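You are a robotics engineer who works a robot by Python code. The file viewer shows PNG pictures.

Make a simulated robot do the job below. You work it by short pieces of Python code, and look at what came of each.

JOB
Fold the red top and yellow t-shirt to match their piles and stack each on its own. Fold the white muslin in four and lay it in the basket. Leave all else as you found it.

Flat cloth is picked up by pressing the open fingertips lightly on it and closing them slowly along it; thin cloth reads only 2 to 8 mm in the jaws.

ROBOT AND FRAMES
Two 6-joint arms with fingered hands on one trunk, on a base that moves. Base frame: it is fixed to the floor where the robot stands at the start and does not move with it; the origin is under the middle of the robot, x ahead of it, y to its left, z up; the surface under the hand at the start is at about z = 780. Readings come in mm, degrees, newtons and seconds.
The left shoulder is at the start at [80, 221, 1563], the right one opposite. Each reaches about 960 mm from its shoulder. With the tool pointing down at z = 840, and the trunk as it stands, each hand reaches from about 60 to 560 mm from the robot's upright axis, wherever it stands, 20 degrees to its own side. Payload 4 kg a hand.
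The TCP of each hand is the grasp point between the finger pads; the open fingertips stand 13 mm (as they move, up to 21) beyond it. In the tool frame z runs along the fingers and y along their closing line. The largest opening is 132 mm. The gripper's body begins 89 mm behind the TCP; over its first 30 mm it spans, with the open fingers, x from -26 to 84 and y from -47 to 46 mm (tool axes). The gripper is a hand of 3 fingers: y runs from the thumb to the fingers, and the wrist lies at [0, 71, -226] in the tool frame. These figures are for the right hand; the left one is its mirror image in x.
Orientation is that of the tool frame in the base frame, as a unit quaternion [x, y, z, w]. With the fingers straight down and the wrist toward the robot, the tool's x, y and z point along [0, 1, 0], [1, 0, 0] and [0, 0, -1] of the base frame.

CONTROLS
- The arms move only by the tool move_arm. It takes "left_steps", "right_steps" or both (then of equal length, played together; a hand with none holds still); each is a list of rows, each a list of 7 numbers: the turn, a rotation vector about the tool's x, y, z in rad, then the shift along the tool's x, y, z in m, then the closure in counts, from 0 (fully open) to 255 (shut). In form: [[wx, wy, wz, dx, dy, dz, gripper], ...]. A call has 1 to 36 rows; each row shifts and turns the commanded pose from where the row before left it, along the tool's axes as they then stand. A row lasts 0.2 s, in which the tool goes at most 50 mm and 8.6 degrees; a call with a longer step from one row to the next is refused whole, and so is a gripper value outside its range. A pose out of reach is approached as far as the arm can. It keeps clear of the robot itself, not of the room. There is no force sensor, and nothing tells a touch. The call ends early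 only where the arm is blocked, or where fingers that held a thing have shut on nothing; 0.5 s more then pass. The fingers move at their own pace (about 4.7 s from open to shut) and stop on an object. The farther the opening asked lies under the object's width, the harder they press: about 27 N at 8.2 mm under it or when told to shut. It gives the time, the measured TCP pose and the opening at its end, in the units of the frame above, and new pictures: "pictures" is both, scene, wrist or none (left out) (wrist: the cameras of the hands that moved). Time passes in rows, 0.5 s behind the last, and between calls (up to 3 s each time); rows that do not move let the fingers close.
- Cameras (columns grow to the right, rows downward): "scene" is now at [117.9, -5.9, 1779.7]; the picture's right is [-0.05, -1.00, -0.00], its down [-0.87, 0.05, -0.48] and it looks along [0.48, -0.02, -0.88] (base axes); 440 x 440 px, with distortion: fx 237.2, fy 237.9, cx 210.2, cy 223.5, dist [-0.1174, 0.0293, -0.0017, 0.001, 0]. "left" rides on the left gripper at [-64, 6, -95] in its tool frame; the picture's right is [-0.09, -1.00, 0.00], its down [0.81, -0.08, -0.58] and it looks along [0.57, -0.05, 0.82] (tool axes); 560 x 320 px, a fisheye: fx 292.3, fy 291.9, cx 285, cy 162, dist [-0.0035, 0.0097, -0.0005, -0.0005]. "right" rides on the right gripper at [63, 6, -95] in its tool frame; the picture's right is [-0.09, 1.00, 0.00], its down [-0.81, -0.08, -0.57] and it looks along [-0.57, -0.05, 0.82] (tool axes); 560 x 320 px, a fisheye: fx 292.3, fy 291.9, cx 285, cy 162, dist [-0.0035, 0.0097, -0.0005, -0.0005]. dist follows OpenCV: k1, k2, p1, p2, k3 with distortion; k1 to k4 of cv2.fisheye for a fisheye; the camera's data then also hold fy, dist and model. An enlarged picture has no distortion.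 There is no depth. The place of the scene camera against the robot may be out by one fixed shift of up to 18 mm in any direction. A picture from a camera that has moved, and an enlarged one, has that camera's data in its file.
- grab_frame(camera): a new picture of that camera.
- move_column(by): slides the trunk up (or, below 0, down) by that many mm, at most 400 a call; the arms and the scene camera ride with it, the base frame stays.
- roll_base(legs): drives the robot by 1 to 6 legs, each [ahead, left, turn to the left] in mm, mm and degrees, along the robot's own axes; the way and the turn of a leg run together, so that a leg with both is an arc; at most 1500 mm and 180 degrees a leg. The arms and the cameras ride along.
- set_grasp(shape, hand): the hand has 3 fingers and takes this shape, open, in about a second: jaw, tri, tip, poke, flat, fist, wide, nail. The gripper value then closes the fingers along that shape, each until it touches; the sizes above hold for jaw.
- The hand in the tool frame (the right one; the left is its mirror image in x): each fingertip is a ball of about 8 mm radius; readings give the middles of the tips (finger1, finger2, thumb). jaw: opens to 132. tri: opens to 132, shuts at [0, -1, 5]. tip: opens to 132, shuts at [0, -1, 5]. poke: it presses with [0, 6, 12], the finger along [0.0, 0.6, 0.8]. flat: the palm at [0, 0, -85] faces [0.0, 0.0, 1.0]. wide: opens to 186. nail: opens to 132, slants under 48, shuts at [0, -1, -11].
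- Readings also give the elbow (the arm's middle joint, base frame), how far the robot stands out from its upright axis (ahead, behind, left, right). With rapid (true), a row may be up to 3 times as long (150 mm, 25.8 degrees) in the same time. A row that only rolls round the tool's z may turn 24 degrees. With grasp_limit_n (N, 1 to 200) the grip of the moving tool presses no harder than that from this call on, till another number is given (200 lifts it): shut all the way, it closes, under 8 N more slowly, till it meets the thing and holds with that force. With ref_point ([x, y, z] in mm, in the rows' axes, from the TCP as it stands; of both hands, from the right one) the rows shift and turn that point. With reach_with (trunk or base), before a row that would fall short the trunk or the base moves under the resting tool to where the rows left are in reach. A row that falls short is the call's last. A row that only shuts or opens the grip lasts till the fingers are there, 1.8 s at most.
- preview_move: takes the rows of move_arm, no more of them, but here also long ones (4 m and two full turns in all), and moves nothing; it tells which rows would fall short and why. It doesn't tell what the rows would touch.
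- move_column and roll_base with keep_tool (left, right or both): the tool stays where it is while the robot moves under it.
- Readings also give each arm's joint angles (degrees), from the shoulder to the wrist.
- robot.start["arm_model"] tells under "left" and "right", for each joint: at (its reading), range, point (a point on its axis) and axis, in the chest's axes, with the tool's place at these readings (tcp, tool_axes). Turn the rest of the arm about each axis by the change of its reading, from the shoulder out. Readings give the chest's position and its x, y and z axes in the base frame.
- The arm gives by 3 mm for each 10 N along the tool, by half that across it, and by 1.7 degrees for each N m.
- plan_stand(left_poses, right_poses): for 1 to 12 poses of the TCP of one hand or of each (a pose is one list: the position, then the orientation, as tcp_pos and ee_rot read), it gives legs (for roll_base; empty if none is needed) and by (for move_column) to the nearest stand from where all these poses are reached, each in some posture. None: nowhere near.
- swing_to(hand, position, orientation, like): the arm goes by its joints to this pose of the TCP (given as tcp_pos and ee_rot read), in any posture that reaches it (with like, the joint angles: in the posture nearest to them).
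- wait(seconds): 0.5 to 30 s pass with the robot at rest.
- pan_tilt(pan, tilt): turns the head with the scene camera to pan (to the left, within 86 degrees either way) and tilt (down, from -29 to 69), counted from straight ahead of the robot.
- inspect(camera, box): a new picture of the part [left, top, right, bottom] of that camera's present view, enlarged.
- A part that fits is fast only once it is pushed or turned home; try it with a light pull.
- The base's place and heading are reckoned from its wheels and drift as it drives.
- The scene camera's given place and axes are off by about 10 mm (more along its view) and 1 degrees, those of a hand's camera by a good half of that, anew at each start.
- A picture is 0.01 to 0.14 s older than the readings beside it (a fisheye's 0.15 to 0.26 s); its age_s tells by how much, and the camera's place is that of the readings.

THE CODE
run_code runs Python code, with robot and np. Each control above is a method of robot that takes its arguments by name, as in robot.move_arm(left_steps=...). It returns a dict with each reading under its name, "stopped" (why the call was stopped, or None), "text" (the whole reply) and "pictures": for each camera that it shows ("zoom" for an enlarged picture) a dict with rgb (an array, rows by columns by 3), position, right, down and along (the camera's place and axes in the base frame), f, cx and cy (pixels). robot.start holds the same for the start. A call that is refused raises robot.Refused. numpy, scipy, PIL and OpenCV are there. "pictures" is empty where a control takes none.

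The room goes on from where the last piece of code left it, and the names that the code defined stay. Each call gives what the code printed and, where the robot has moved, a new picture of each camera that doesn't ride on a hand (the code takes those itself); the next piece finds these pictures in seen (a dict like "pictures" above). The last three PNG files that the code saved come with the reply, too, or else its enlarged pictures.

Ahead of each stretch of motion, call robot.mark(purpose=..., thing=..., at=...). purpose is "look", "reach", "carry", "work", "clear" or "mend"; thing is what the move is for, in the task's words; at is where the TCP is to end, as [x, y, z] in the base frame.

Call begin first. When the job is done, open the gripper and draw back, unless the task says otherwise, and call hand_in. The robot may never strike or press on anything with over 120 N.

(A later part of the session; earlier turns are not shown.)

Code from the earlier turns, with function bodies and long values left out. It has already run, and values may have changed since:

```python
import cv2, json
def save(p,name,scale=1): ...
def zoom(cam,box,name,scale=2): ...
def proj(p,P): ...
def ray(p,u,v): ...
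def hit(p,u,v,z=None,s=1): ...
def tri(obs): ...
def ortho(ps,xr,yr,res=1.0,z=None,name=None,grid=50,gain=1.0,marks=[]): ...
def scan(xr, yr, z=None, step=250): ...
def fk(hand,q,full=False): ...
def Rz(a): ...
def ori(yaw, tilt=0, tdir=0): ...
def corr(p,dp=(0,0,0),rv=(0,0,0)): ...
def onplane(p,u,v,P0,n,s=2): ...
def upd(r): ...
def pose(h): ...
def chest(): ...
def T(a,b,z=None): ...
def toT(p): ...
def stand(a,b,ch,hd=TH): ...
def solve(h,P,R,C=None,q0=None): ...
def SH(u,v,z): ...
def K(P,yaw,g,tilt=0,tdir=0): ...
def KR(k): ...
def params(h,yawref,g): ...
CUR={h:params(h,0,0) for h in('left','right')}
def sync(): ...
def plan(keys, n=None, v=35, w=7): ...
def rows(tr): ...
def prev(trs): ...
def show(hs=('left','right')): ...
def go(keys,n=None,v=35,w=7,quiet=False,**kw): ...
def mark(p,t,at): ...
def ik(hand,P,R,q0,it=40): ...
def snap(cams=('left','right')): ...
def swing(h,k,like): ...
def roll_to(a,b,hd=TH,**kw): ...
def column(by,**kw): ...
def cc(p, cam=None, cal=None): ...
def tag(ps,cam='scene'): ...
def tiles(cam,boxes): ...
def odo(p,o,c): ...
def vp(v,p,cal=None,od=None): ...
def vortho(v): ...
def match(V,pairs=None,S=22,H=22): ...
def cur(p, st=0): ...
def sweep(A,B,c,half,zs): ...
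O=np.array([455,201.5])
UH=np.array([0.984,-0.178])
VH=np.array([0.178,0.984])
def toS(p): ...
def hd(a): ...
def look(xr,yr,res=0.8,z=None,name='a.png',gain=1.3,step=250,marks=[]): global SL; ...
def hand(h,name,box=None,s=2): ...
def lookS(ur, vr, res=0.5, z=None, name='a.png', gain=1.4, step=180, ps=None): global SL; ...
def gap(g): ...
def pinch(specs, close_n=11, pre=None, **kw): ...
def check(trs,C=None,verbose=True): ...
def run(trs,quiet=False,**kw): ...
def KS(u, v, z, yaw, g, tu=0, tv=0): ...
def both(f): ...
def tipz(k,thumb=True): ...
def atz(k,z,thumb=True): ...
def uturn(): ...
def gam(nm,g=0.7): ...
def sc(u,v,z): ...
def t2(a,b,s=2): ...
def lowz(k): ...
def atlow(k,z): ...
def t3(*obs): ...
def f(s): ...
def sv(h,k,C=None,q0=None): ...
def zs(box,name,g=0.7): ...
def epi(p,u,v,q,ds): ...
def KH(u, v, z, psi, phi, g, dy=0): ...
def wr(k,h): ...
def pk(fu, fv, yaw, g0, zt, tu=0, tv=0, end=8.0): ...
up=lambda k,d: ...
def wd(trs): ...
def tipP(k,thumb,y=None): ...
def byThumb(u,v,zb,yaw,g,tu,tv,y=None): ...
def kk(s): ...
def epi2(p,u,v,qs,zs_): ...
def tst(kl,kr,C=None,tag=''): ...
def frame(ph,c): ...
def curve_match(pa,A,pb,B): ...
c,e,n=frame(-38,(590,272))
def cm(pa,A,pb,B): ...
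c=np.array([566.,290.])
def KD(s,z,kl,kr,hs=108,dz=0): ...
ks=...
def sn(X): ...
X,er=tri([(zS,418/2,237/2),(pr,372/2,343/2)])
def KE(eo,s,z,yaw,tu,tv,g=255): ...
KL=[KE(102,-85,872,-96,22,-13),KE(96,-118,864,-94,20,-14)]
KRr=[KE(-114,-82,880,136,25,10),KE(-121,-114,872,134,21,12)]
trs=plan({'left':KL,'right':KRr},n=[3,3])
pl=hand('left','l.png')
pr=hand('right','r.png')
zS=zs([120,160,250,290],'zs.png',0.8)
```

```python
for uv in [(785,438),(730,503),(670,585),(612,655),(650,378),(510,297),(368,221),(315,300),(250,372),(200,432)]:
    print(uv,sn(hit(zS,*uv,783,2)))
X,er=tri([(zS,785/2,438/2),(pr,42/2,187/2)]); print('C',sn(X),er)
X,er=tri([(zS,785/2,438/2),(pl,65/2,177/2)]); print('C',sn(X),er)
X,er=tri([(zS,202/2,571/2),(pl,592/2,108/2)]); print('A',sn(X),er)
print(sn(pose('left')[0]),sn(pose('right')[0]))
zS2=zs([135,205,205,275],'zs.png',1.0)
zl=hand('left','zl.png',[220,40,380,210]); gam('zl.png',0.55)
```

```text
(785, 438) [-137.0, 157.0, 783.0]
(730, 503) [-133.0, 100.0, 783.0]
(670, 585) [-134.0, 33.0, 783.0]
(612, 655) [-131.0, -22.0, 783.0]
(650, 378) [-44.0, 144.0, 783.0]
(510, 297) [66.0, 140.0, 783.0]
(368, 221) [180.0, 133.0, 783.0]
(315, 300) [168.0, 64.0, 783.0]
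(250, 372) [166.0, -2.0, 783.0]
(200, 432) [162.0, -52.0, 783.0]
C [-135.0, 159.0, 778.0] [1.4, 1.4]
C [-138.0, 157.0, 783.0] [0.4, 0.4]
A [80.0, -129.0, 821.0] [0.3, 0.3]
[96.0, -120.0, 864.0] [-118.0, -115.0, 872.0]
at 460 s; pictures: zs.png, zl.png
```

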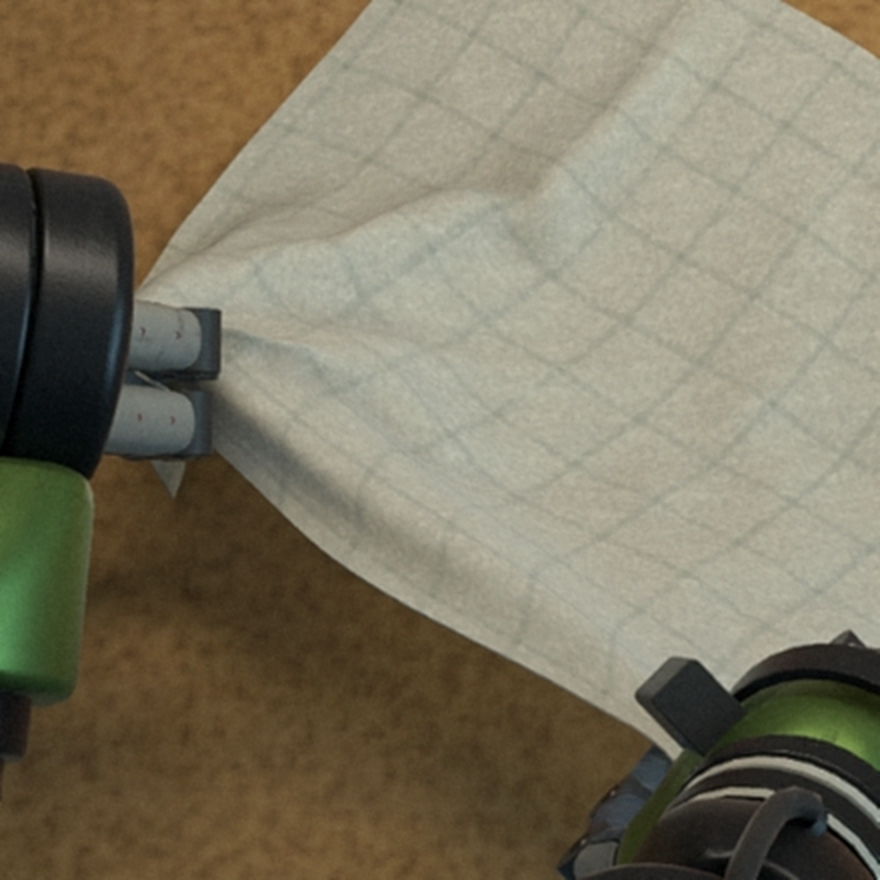

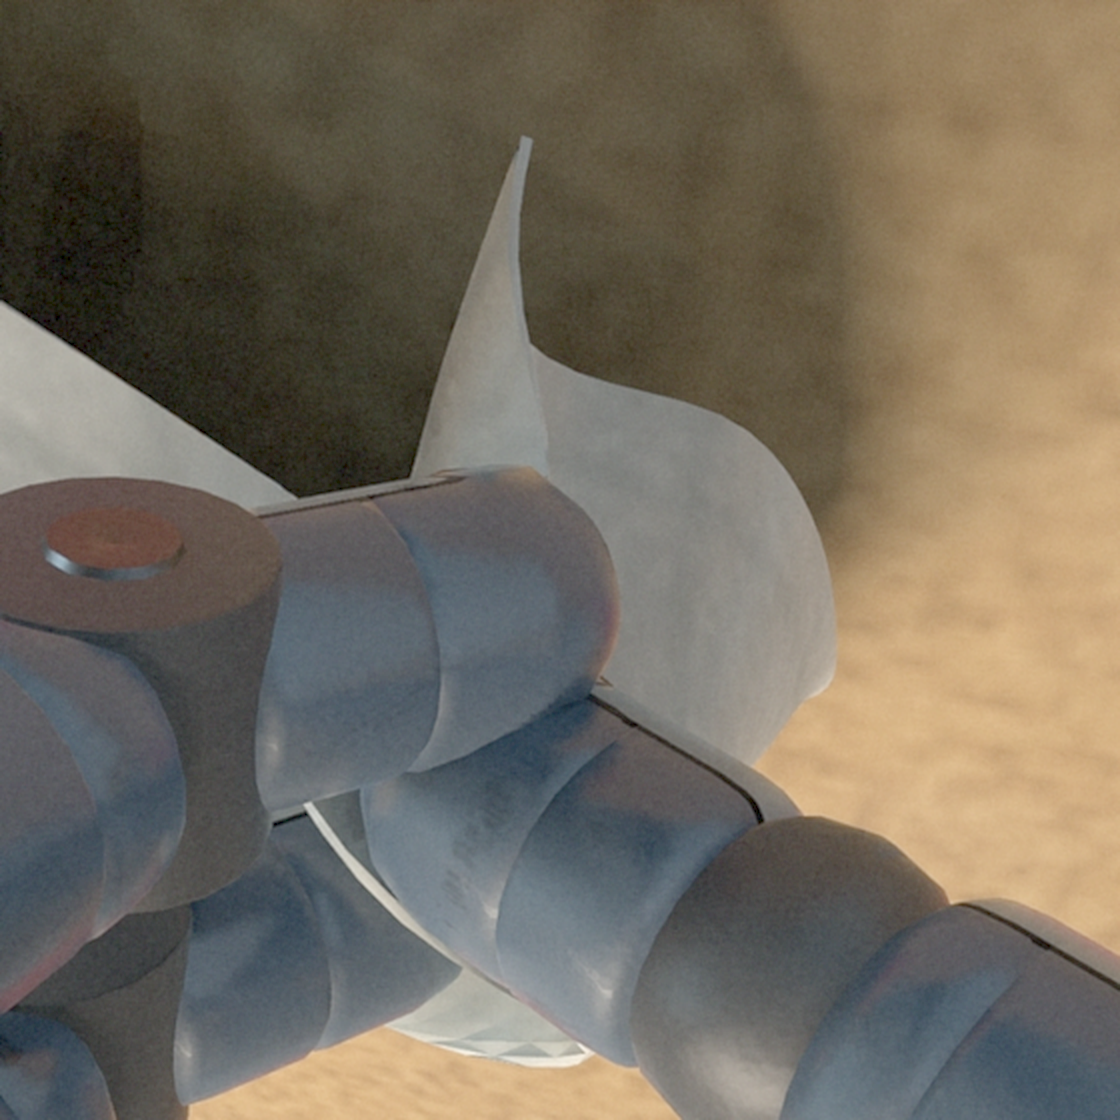

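```python
def KE(eo,s,z,yaw,tu,tv,g=255): return KS(*(c+eo*e+s*n),z,yaw,g,tu,tv)
l1=KE(98,-136,832,-98,12,-10); l2=KE(100,-146,801,-100,6,-6); l3=KE(102,-146,801,-100,6,-6,185); l4=KE(112,-128,850,-88,6,-6,185); l5=KE(146,-30,850,-43,3,-3,178)
r1=KE(-120,-128,838,134,16,10); r2=KE(-118,-134,804,134,12,8); r3=KE(-118,-134,804,134,12,8,185); r4=KE(-118,-118,852,135,8,6,185); r5=KE(-112,-6,850,138,0,0,178)
trs=plan({'left':[l1,l2,l3],'right':[r1,r2,r3]},n=[3,3,7]); print(check(trs),wd(trs)); tst(l2,r2); tst(l5,r5); tst(KE(146,-30,793,-43,0,0),KE(-112,-6,793,138,0,0))
print([round(lowz(k),1) for k in(l2,l3,r2,r3)])
mark('work','white muslin',l2); run(trs)
trs=plan({'left':[l4,l5],'right':[r4,r5]},n=[3,7]); print(check(trs),wd(trs))
mark('reach','white muslin',l5); run(trs)
pl=hand('left','l.png'); pr=hand('right','r.png'); zS=zs([110,160,250,300],'zs.png',0.8)
```

```text
left 13 rows; min [ -6. -12. 102. -35. -85. -92.] max [ -4.  -8. 115. -28. -84. -84.] maxstep 3.0 bad []
right 13 rows; min [-65. -13. 100. -51. -96. -68.] max [-64.  -8. 114. -44. -95. -68.] maxstep 3.0 bad []
True [232. 230. 228. 225. 222. 218. 217. 217. 217. 217. 218. 218. 218. 218.]
 l q[-6, -8, 102, -35, -85, -92] e0.1 w[476.0, 413.0],1031 | r q[-64, -8, 100, -44, -95, -68] e0.0 w[292.0, 300.0],1020 217
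 l q[-6, 21, 72, -24, -115, -46] e28.9 w[672.0, 387.0],1081 | r q[-41, 0, 101, -40, -94, -103] e0.0 w[440.0, 253.0],1076 269
 l q[-8, 27, 54, -24, -114, -39] e0.0 w[684.0, 375.0],1019 | r q[-41, 0, 91, -40, -87, -97] e0.0 w[440.0, 253.0],1019 273
[np.float64(787.3), np.float64(786.6), np.float64(787.9), np.float64(787.1)]
left pos [568.7, 390.5, 801.1] cmd [ 568.7  390.3  801.  -107.4    5.2   -6.7  185. ] w 34.8 tips [[-11.6, 26.0, 5.4], [12.0, 25.4, 4.3], [0.0, -26.3, 3.6]] q [-5.3, -8.8, 0.0, 102.9, -34.6, -84.8, -91.8]
right pos [420.6, 228.4, 804.2] cmd [420.5 227.2 804.  126.6  12.9   6.4 185. ] w 34.8 tips [[12.3, 26.1, 6.3], [-12.4, 26.3, 6.2], [-0.2, -27.6, 3.9]] q [-65.1, -8.0, 0.0, 100.4, -44.6, -95.8, -66.8]
base [101.4, 213.1, -7.5] chest [102.1, 212.4, 1420.2] t 465.0
left 10 rows; min [  -6.   -8.   72.  -35. -115.  -92.] max [ -5.  21. 105. -24. -85. -46.] maxstep 7.0 bad [(7, 4, 87, -115, -63), (8, 16, 82, -115, -57), (9, 24, 76, -115, -50), (10, 29, 72, -115, -46)]
right 10 rows; min [ -64.   -8.  100.  -44. -101. -103.] max [-41.   0. 108. -40. -94. -68.] maxstep 5.0 bad []
False [218. 220. 222. 225. 230. 236. 243. 251. 258. 264. 269.]
left hand would fall short: row 7, 8, 9, 10 (row 7: joint 5 at its end (1 is at the shoulder); short by 4.0 mm and 2.0 degrees; the last pose is in reach with the trunk moved by 50.0 mm; with reach_with the robot looks for a place from which the rows are in reach)
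left fingertips at the last pose, as now bent (base frame): [[689.0, 311.0, 848.0], [708.0, 326.0, 848.0], [665.0, 359.0, 845.0]]
right fingertips at the last pose, as now bent (base frame): [[488.0, 153.0, 844.0], [507.0, 168.0, 844.0], [533.0, 119.0, 846.0]]
Traceback (most recent call last):
  File "code183", line 8, in <module>
    mark('reach','white muslin',l5); run(trs)
                                     ~~~^^^^^
  File "code31", line 16, in run
    if 'every row is in reach' not in r['text']: print(r['text']); raise Exception('preview: out of reach')
                                                                   ^^^^^^^^^^^^^^^^^^^^^^^^^^^^^^^^^^^^^^^^
Exception: preview: out of reach
at 465 s; pictures: scene
```

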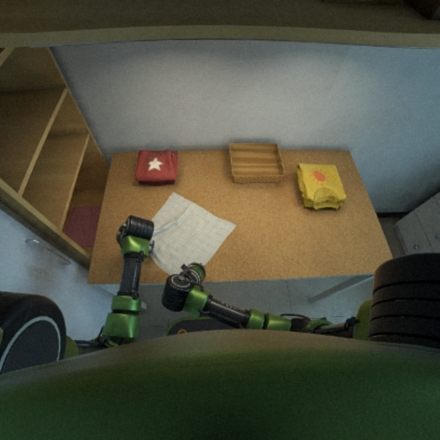

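```python
mark('clear','white muslin',CUR['left']+np.r_[0,0,40,0,0,0,0]); column(40); show()
pl=hand('left','l.png'); pr=hand('right','r.png'); zS=zs([120,165,250,295],'zs.png',0.8)
```

```text
column None [101.7, 212.4, 1460.1]
left pos [568.8, 390.3, 840.6] cmd [ 568.8  390.3  840.6 -107.5    5.4   -6.9  185. ] w 35.0 tips [[-11.6, 26.0, 5.4], [12.0, 25.4, 4.3], [0.0, -26.3, 3.6]] q [-5.3, -8.7, 0.0, 102.8, -34.6, -84.8, -91.8]
right pos [420.3, 228.6, 843.8] cmd [420.3 228.6 843.8 126.4  13.    6.3 185. ] w 34.8 tips [[12.3, 26.1, 6.3], [-12.4, 26.3, 6.2], [-0.2, -27.6, 3.9]] q [-65.1, -8.0, 0.0, 100.3, -44.6, -95.8, -66.8]
base [101.4, 213.1, -7.5] chest [101.7, 212.4, 1460.1] t 466.0
at 466 s; pictures: scene, l.png, r.png, zs.png
```

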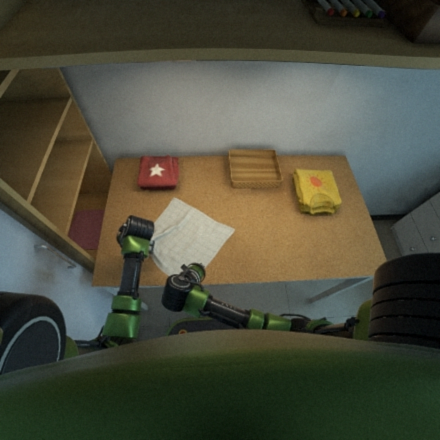

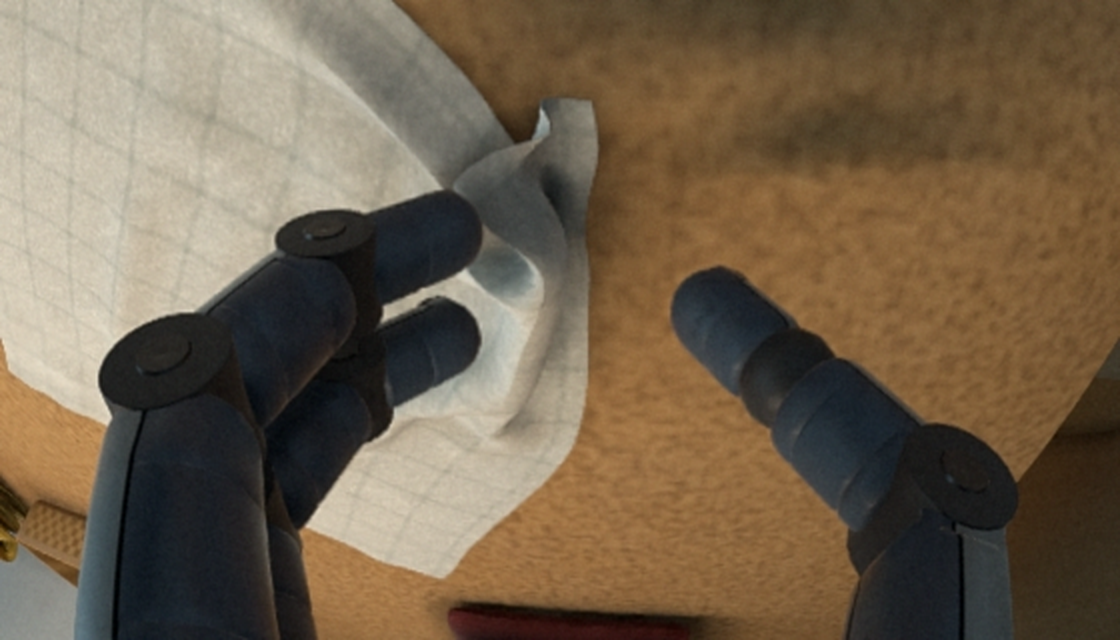

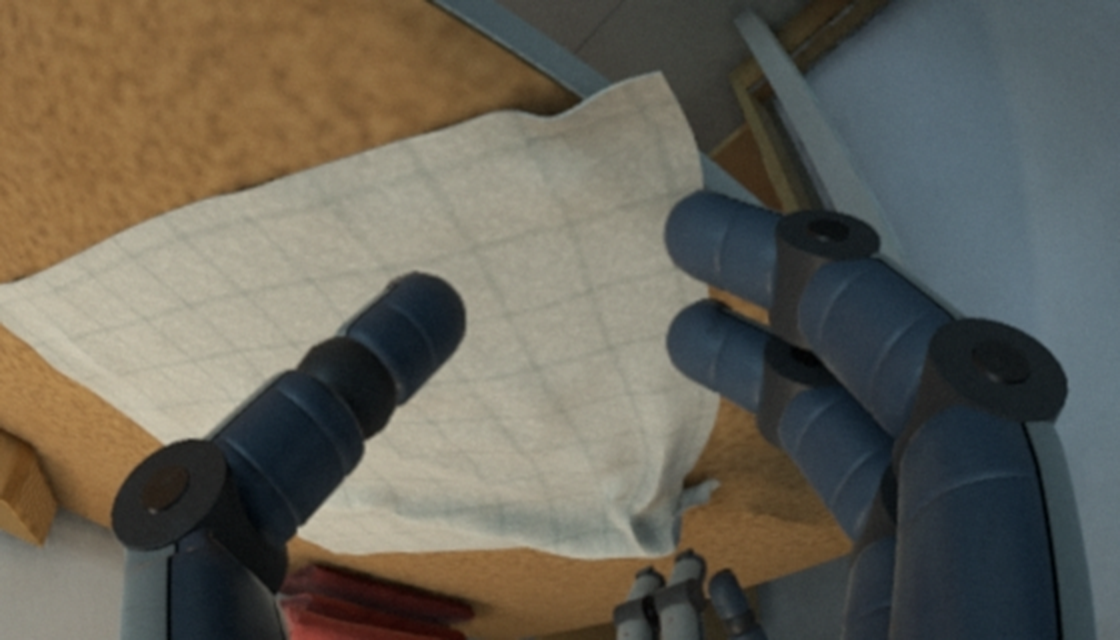

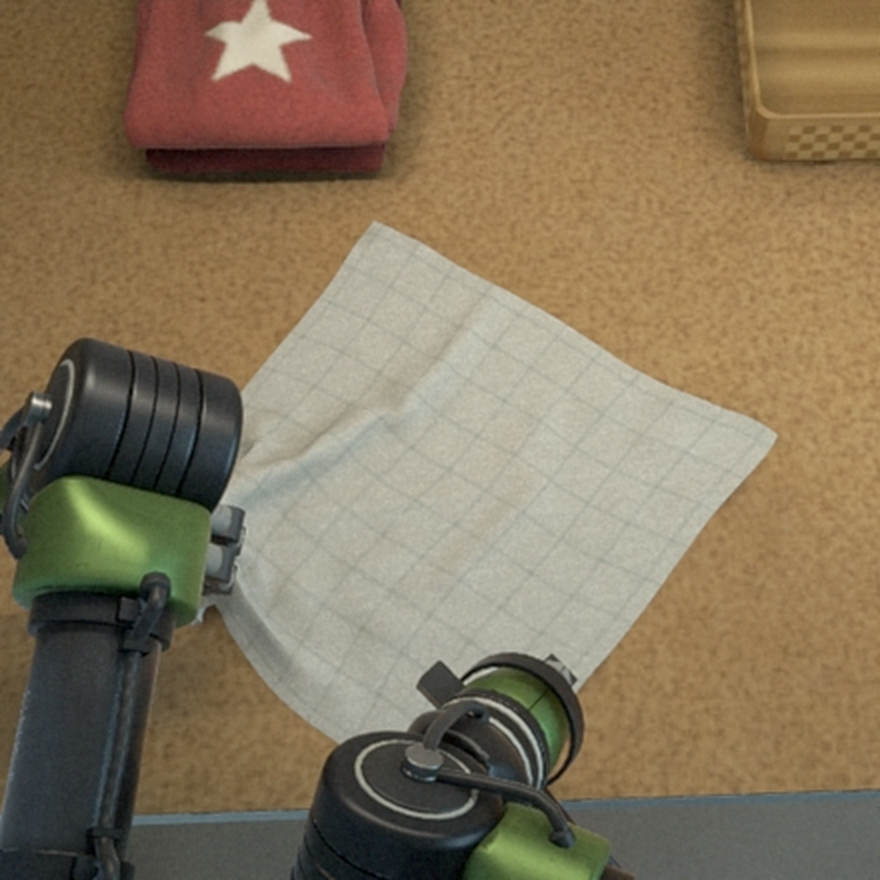

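```python
from PIL import Image, ImageDraw
def omap(p,er,nr,res=0.4,z=783,name='m.png',g=1.0):
    # top-down map: up = +n, left = +e
    E=np.arange(er[1],er[0],-res); N=np.arange(nr[1],nr[0],-res); EE,NN=np.meshgrid(E,N)
    uv=c[None,None]+EE[...,None]*e+NN[...,None]*n
    P=np.concatenate([O+uv[...,:1]*UH+uv[...,1:]*VH,np.full(EE.shape+(1,),z)],-1)
    q,ok=proj(p,P); im=cv2.remap(np.asarray(p['rgb']),q[...,0].astype('f4'),q[...,1].astype('f4'),cv2.INTER_CUBIC); im[~ok]=0
    im=(255*(im/255.)**g).astype('u1'); I=Image.fromarray(im); d=ImageDraw.Draw(I)
    for x in range(int(np.ceil(er[0]/50))*50,er[1],50):
        for y in range(int(np.ceil(nr[0]/50))*50,nr[1],50):
            u,v=(er[1]-x)/res,(nr[1]-y)/res; d.line([u-4,v,u+4,v],fill=(255,0,0)); d.line([u,v-4,u,v+4],fill=(255,0,0))
        d.text(((er[1]-x)/res,2),str(x),fill=(0,255,255))
    for y in range(int(np.ceil(nr[0]/50))*50,nr[1],50): d.text((2,(nr[1]-y)/res),str(y),fill=(0,255,255))
    I.save(name)
import cv2
omap(zS,(-190,210),(-210,190),name='m1.png'); omap(pl,(-190,210),(-210,190),name='m2.png',g=0.8); omap(pr,(-190,210),(-210,190),name='m3.png',g=0.8)
for uv in [(661,71),(0,287)]: print(sn(hit(pr,*uv,783,2)))
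for uv in [(593,100),(445,577),(580,440),(588,250)]: print(sn(hit(pl,*uv,783,2)))
```

```text
[-129.0, -160.0, 783.0]
[-132.0, 142.0, 783.0]
[89.0, -163.0, 783.0]
[185.0, 136.0, 783.0]
[164.0, -48.0, 783.0]
[115.0, -125.0, 783.0]
at 466 s; pictures: m1.png, m2.png, m3.png
```

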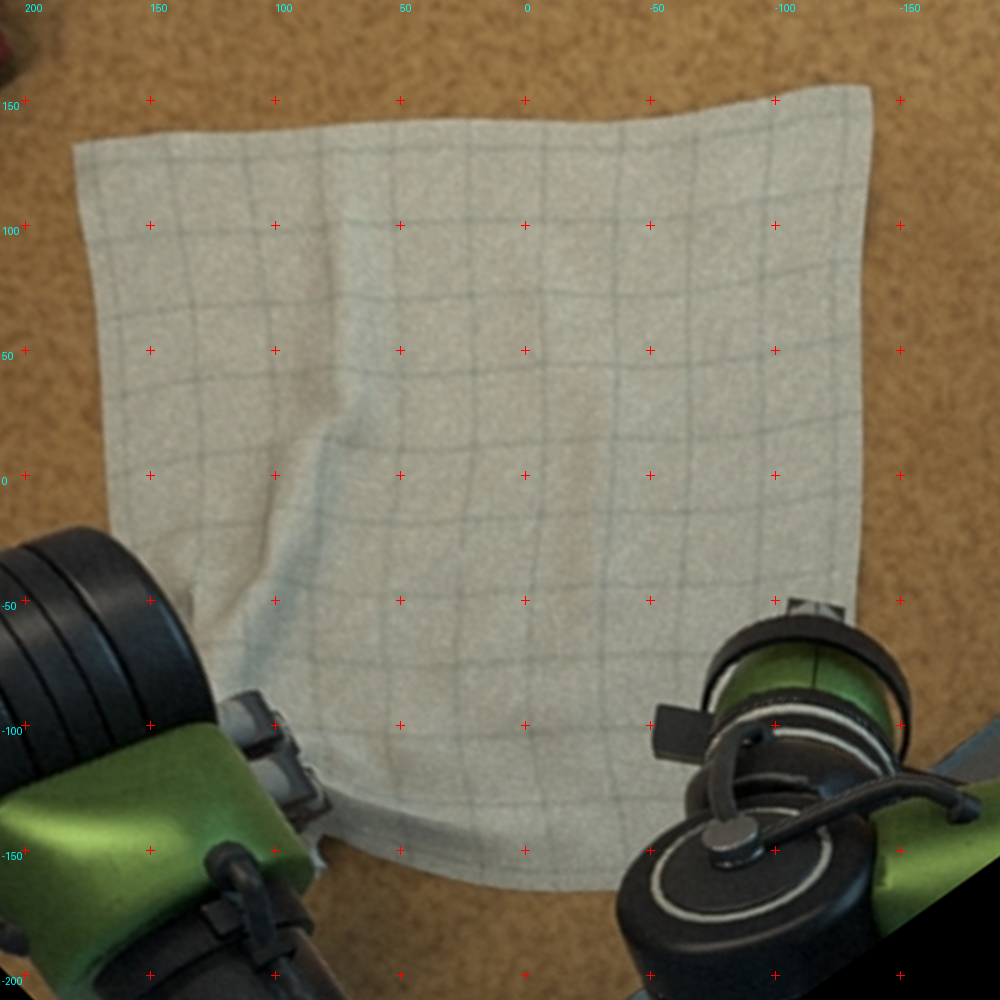

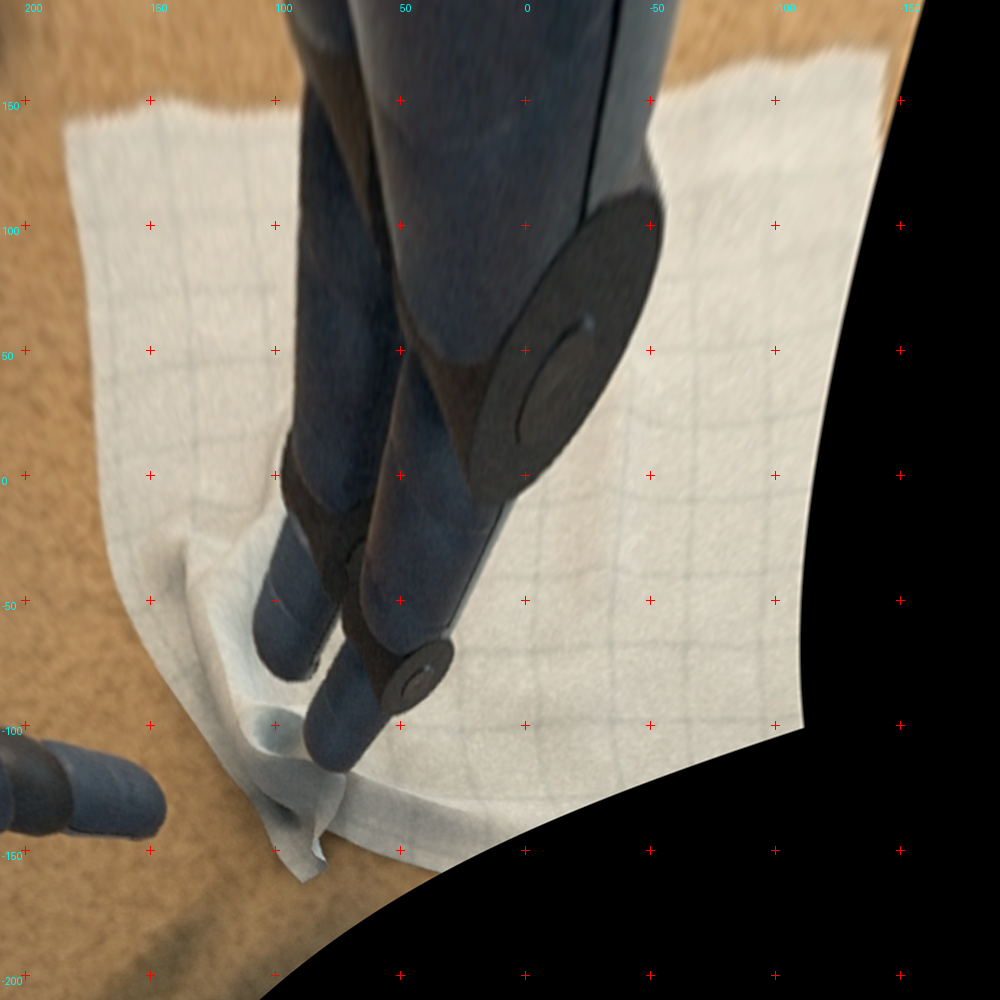

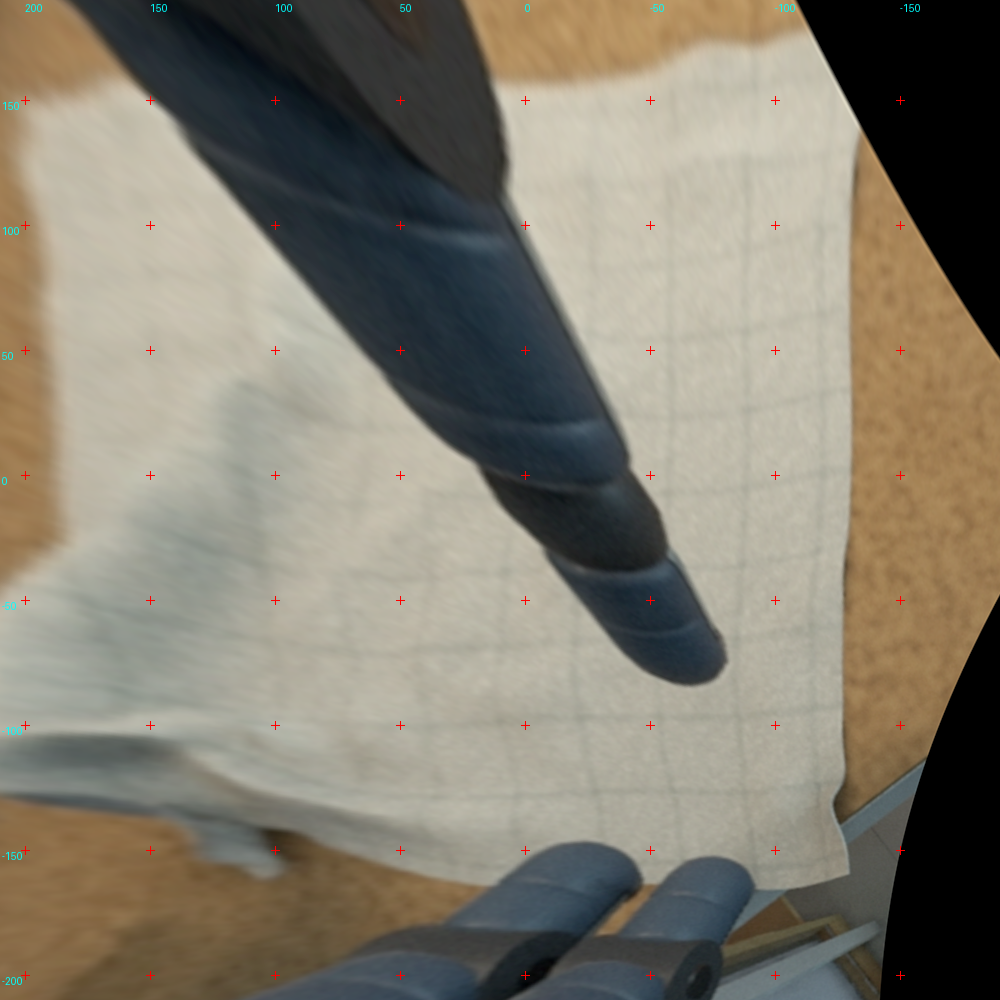

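```python
zt=779.9
pL0=atz(KE(146,-26,793,-39,0,0,186),zt); pL1=atz(KE(146,-26,793,-39,0,0,255),zt+0.2)
pR0=atz(KE(-111,-6,793,146,0,0,182),zt); pR1=atz(KE(-111,-6,793,146,0,0,255),zt+0.2)
tst(pL0,pR0); print([round(tipz(k,t),1) for k in(pL0,pL1,pR0,pR1) for t in(True,False)])
aL=KE(132,-70,842,-68,5,-4,186); aR=KE(-114,-60,842,141,5,3,182)
trs=plan({'left':[aL,up(pL0,20),pL0],'right':[aR,up(pR0,20),pR0]},n=[5,5,3]); ok=check(trs); print(wd(trs))
if ok:
    mark('reach','white muslin',pL0); run(trs)
    pl=hand('left','l.png'); pr=hand('right','r.png')
```

```text
l q[-7, 33, 38, -21, -105, -31] e0.1 w[691.0, 376.0],1018 | r q[-40, 0, 85, -39, -76, -99] e0.0 w[434.0, 246.0],1018 288
[np.float64(779.9), np.float64(779.1), np.float64(780.1), np.float64(779.3), np.float64(779.9), np.float64(779.1), np.float64(780.1), np.float64(779.3)]
left 13 rows; min [  -7.   -8.   38.  -35. -112.  -92.] max [ -5.  33. 102. -21. -85. -31.] maxstep 9.0 bad []
right 13 rows; min [ -64.   -8.   85.  -44.  -95. -101.] max [-40.  -0. 100. -39. -76. -67.] maxstep 5.0 bad []
[217. 222. 229. 238. 246. 254. 261. 271. 279. 285. 288. 288. 288. 288.]
left pos [684.7, 335.9, 795.2] cmd [684.3 335.7 792.1 -46.4   0.    0.  186. ] w 35.9 tips [[-11.6, 26.0, 5.4], [12.0, 25.4, 4.3], [0.0, -26.3, 3.6]] q [-7.1, 31.4, 0.0, 41.2, -20.7, -107.1, -31.8]
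right pos [515.3, 140.9, 794.7] cmd [515.4 141.  792.1 138.6   0.    0.  182. ] w 35.9 tips [[12.1, 25.6, 4.8], [-12.0, 26.4, 5.5], [-0.2, -27.6, 3.9]] q [-40.9, -0.8, 0.0, 86.4, -39.6, -76.8, -98.5]
base [101.4, 213.1, -7.5] chest [101.8, 211.8, 1460.0] t 469.1
at 469 s; pictures: scene, l.png, r.png
```

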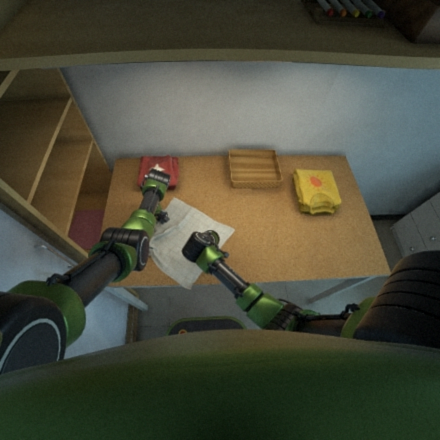

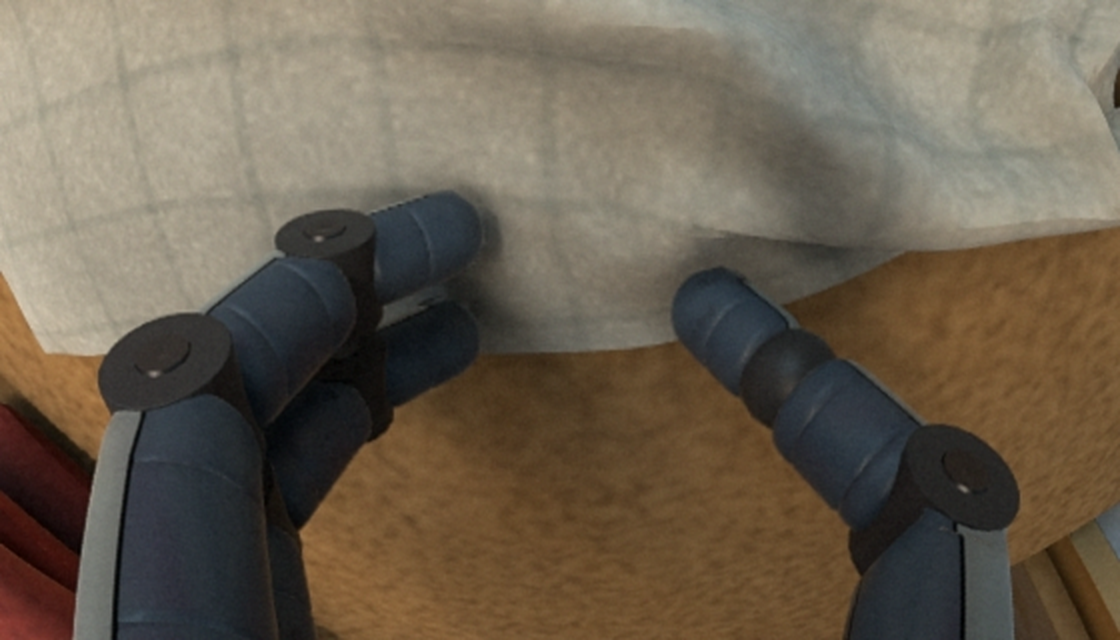

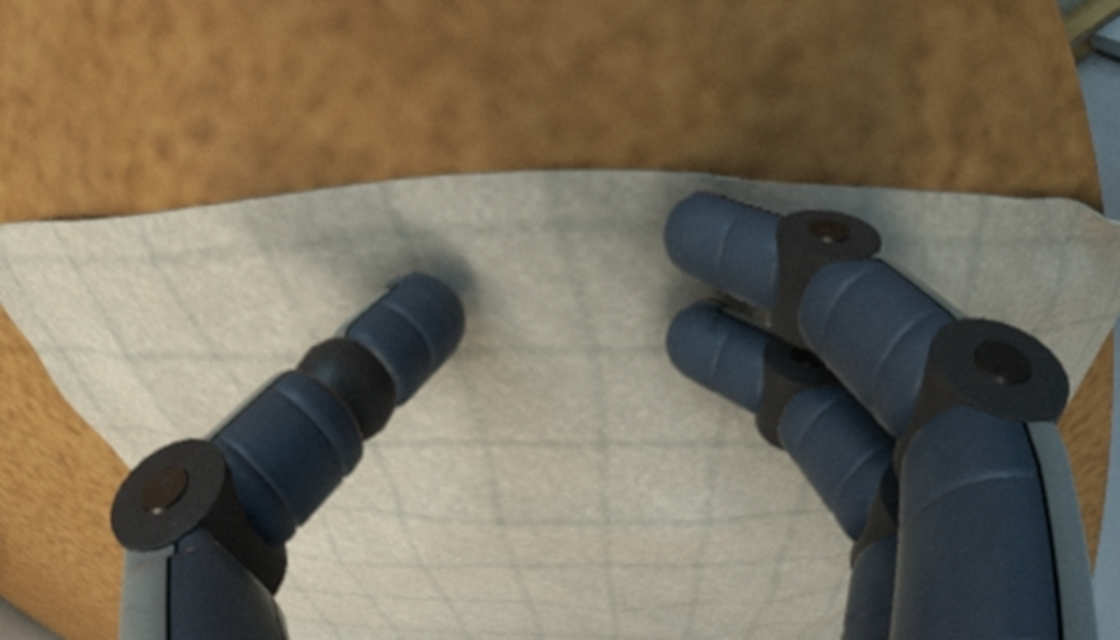

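```python
for uv in [(45,352),(64,260),(150,250),(245,200),(388,190),(552,200),(560,300),(720,140)]: print('l',uv,sn(hit(pl,*uv,782,2)))
for uv in [(0,225),(90,280),(165,300),(270,300),(590,300),(600,400),(880,215),(985,220),(1085,225)]: print('r',uv,sn(hit(pr,*uv,782,2)))
print(sn(pose('left')[0]),sn(pose('right')[0]))
omap(pl,(60,200),(-170,170),res=0.33,z=782,name='m2.png',g=0.8); omap(pr,(-170,-30),(-170,170),res=0.33,z=782,name='m3.png',g=0.8)
I=np.hstack([np.array(Image.open('m2.png')),np.array(Image.open('m3.png'))]); Image.fromarray(I).save('m1.png'); import os; os.remove('m2.png'); os.remove('m3.png')
```

```text
l (45, 352) [181.0, 133.0, 782.0]
l (64, 260) [148.0, 106.0, 782.0]
l (150, 250) [145.0, 73.0, 782.0]
l (245, 200) [132.0, 43.0, 782.0]
l (388, 190) [129.0, 11.0, 782.0]
l (552, 200) [130.0, -21.0, 782.0]
l (560, 300) [152.0, -24.0, 782.0]
l (720, 140) [114.0, -51.0, 782.0]
r (0, 225) [-138.0, 141.0, 782.0]
r (90, 280) [-118.0, 113.0, 782.0]
r (165, 300) [-111.0, 89.0, 782.0]
r (270, 300) [-109.0, 59.0, 782.0]
r (590, 300) [-105.0, -10.0, 782.0]
r (600, 400) [-78.0, -12.0, 782.0]
r (880, 215) [-124.0, -69.0, 782.0]
r (985, 220) [-124.0, -97.0, 782.0]
r (1085, 225) [-125.0, -132.0, 782.0]
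[146.0, -26.0, 795.0] [-111.0, -6.0, 795.0]
at 469 s; pictures: m1.png
```

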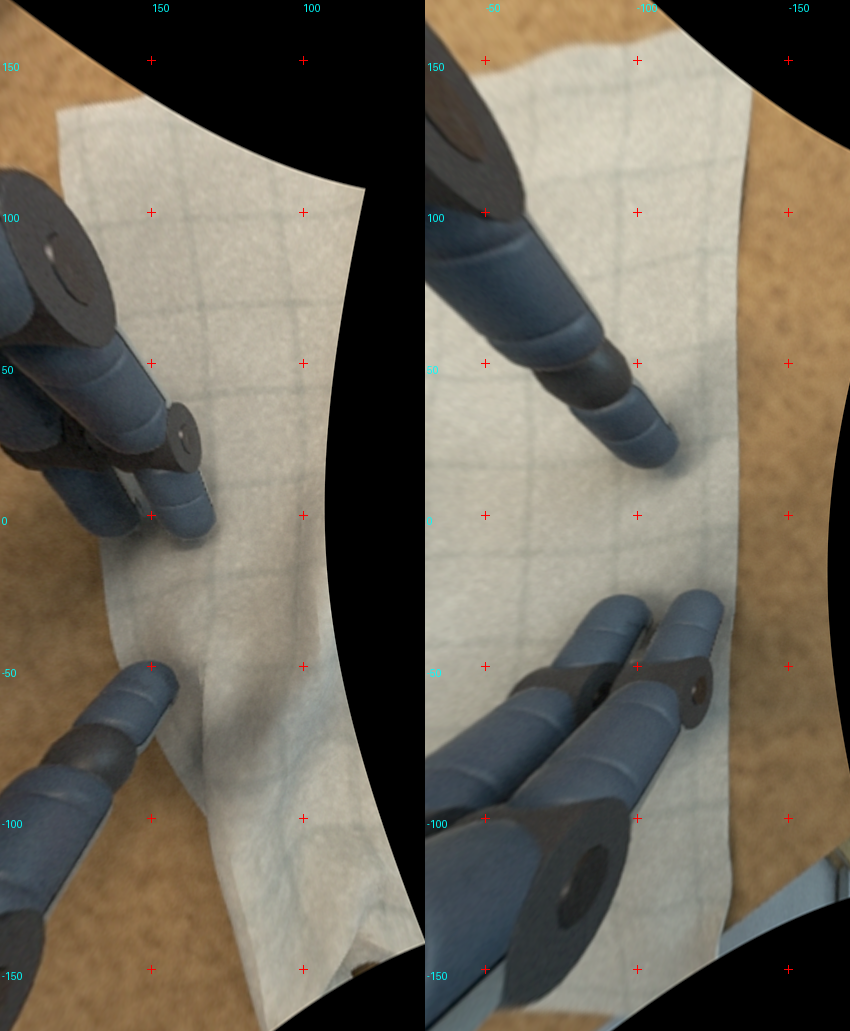

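```python
trs=plan({'left':[pL1,pL1],'right':[pR1,pR1]},n=[10,2]); run(trs)
pl=hand('left','l.png'); pr=hand('right','r.png')
```

```text
left pos [684.7, 335.8, 792.9] cmd [684.3 335.7 792.3 -46.4   0.    0.  255. ] w 5.5 tips [[-11.8, 6.1, 2.8], [12.7, 2.2, 0.9], [0.9, -2.8, -0.3]] q [-7.1, 31.2, 0.0, 41.2, -20.7, -107.0, -31.9]
right pos [515.2, 140.9, 792.3] cmd [515.4 141.  792.3 138.6   0.    0.  255. ] w 8.4 tips [[11.4, 6.9, 2.5], [-12.3, 4.4, 2.2], [0.6, -4.3, 0.3]] q [-40.9, -0.9, 0.0, 86.2, -39.6, -76.7, -98.3]
base [101.4, 213.1, -7.5] chest [103.5, 211.9, 1459.8] t 473.3
at 473 s; pictures: scene, l.png, r.png
```

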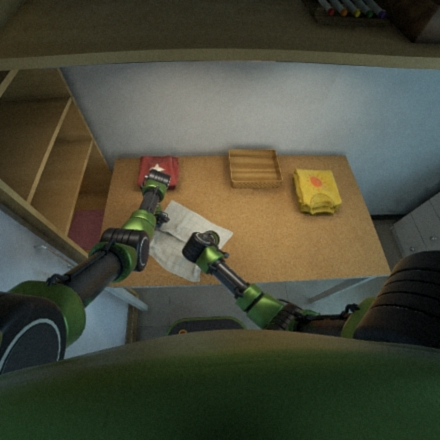

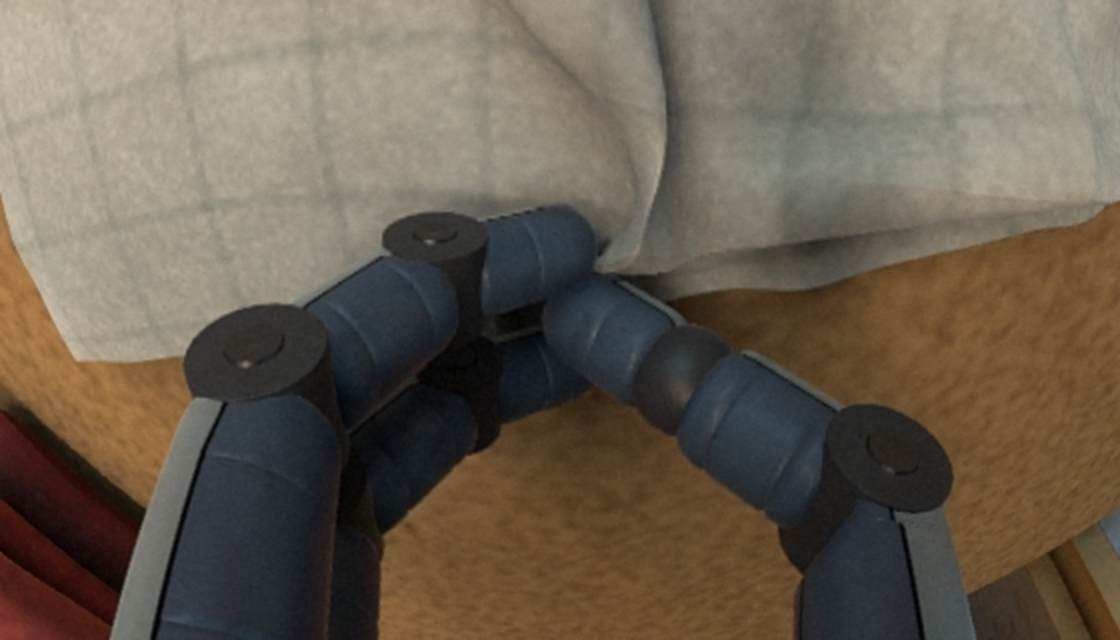

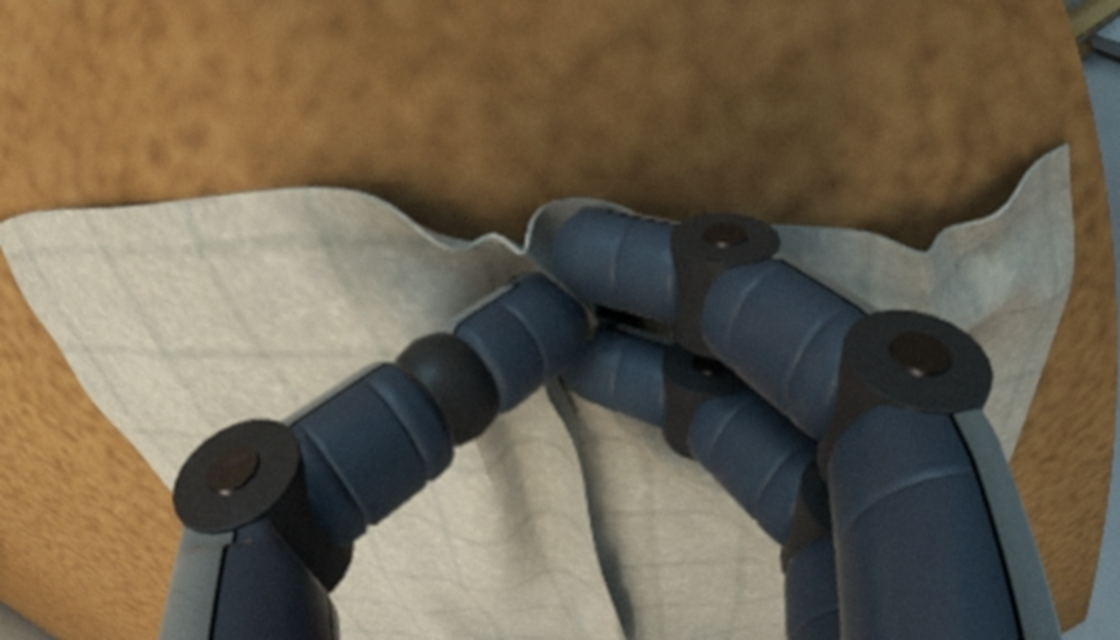

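```python
m0=c+17.5*e-16*n; ph0=-33.6
def KF(m,ph,z,hs,ll,lr,g=255,dyl=0,dyr=0):
    # m: middle of the held line; ph: azimuth of its normal; ll/lr: (lean toward normal, lean toward the other hand)
    _,e1,n1=frame(ph,m); tl=ll[0]*n1-ll[1]*e1; tr=lr[0]*n1+lr[1]*e1
    return KS(*(m+hs*e1),z,ph+dyl,g,*tl),KS(*(m-hs*e1),z,180+ph+dyr,g,*tr)
c1,e1,n1=frame(-45,(572,312))
ks=[KF(m0,ph0,835,129.5,(7,-3),(5,0),dyl=-6),KF(m0+8*n1,-35,905,131,(20,-8),(14,0),dyl=-6),KF(m0+45*n1,-38,965,131,(30,-10),(22,0),dyl=-6),KF(c1+190*n1,-45,975,131,(34,-12),(26,0),dyl=-5)]
trs=plan({'left':[k[0] for k in ks],'right':[k[1] for k in ks]},n=[3,4,4,7]); ok=check(trs); print(wd(trs))
for s,z in((170,925),(110,885),(50,840),(0,797),(-25,800)):
    k=KF(c1+s*n1,-45,z,131,(32,-8),(28,0),dyl=-5); tst(*k,None,str((s,z)))
if ok:
    mark('work','white muslin',ks[-1][0]); run(trs); robot.wait(seconds=0.5)
    pl=hand('left','l.png'); pr=hand('right','r.png'); zS=zs([130,130,270,270],'zs.png',0.7)
```

```text
left 18 rows; min [ -17.   13.   39.  -22. -114.  -38.] max [ -7.  35.  97. -16. -99. -31.] maxstep 9.0 bad [(5, 0, 78, -114, -36), (6, 0, 84, -114, -37)]
right 18 rows; min [ -49.   -3.   85.  -63.  -94. -111.] max [-29.   3. 109. -40. -76. -99.] maxstep 3.0 bad []
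[288. 285. 280. 274. 268. 262. 256. 251. 248. 245. 242. 240. 239. 237. 236. 236. 235. 234. 234.]
(170, 925) l q[-15, 34, 59, -13, -95, -33] e0.0 w[716.0, 299.0],1151 | r q[-33, 2, 95, -66, -82, -101] e0.1 w[480.0, 218.0],1091 256
(110, 885) l q[-11, 24, 68, -13, -93, -36] e0.0 w[673.0, 341.0],1111 | r q[-42, 1, 90, -68, -87, -92] e0.1 w[438.0, 261.0],1051 256
(50, 840) l q[-7, 17, 72, -13, -89, -39] e0.0 w[631.0, 384.0],1066 | r q[-51, 2, 81, -67, -93, -81] e0.2 w[395.0, 303.0],1006 256
(0, 797) l q[-3, 11, 72, -13, -83, -41] e0.1 w[596.0, 419.0],1023 | r q[-58, 6, 69, -65, -96, -71] e0.0 w[360.0, 339.0],963 256
(-25, 800) l q[-1, 8, 77, -13, -84, -44] e0.3 w[578.0, 437.0],1026 | r q[-61, 7, 68, -64, -99, -70] e0.0 w[342.0, 356.0],966 256
at 473 s; pictures: none, as the robot has not moved
```

```python
ks=[KF(m0,ph0,835,129.5,(10,-4),(5,0),dyl=-7),KF(m0+8*n1,-35,905,131,(26,-11),(14,0),dyl=-9),KF(m0+45*n1,-38,965,131,(34,-12),(22,0),dyl=-8),KF(c1+190*n1,-45,975,131,(35,-12),(26,0),dyl=-5)]
trs=plan({'left':[k[0] for k in ks],'right':[k[1] for k in ks]},n=[3,4,4,7]); ok=check(trs); print(wd(trs))
if ok:
    mark('work','white muslin',ks[-1][0]); run(trs); robot.wait(seconds=0.5)
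    pl=hand('left','l.png'); pr=hand('right','r.png'); zS=zs([130,130,270,270],'zs.png',0.7)
```

```text
left 18 rows; min [ -16.    8.   39.  -22. -111.  -38.] max [ -7.  34. 100. -15. -98. -31.] maxstep 11.0 bad []
right 18 rows; min [ -49.   -3.   85.  -63.  -94. -111.] max [-29.   3. 109. -40. -76. -99.] maxstep 3.0 bad []
[288. 282. 273. 264. 253. 242. 231. 226. 224. 223. 223. 224. 224. 225. 227. 228. 230. 231. 232.]
left pos [827.9, 164.2, 974.4] cmd [827.1 165.1 975.  -57.4  30.9 -20.4 255. ] w 4.2 tips [[-12.1, 4.7, 3.1], [12.7, 2.2, 0.9], [0.9, -2.8, -0.3]] q [-16.4, 33.4, 0.0, 67.6, -15.3, -98.6, -31.2]
right pos [619.7, 4.9, 975.2] cmd [619.6   5.3 975.  127.6  15.9 -20.6 255. ] w 6.8 tips [[11.5, 7.4, 2.3], [-12.3, 4.4, 2.2], [0.6, -4.3, 0.3]] q [-29.9, 3.0, 0.0, 103.5, -62.9, -83.3, -111.1]
base [101.4, 213.1, -7.5] chest [104.0, 211.6, 1459.8] t 477.8
at 479 s; pictures: scene, l.png, r.png, zs.png
```

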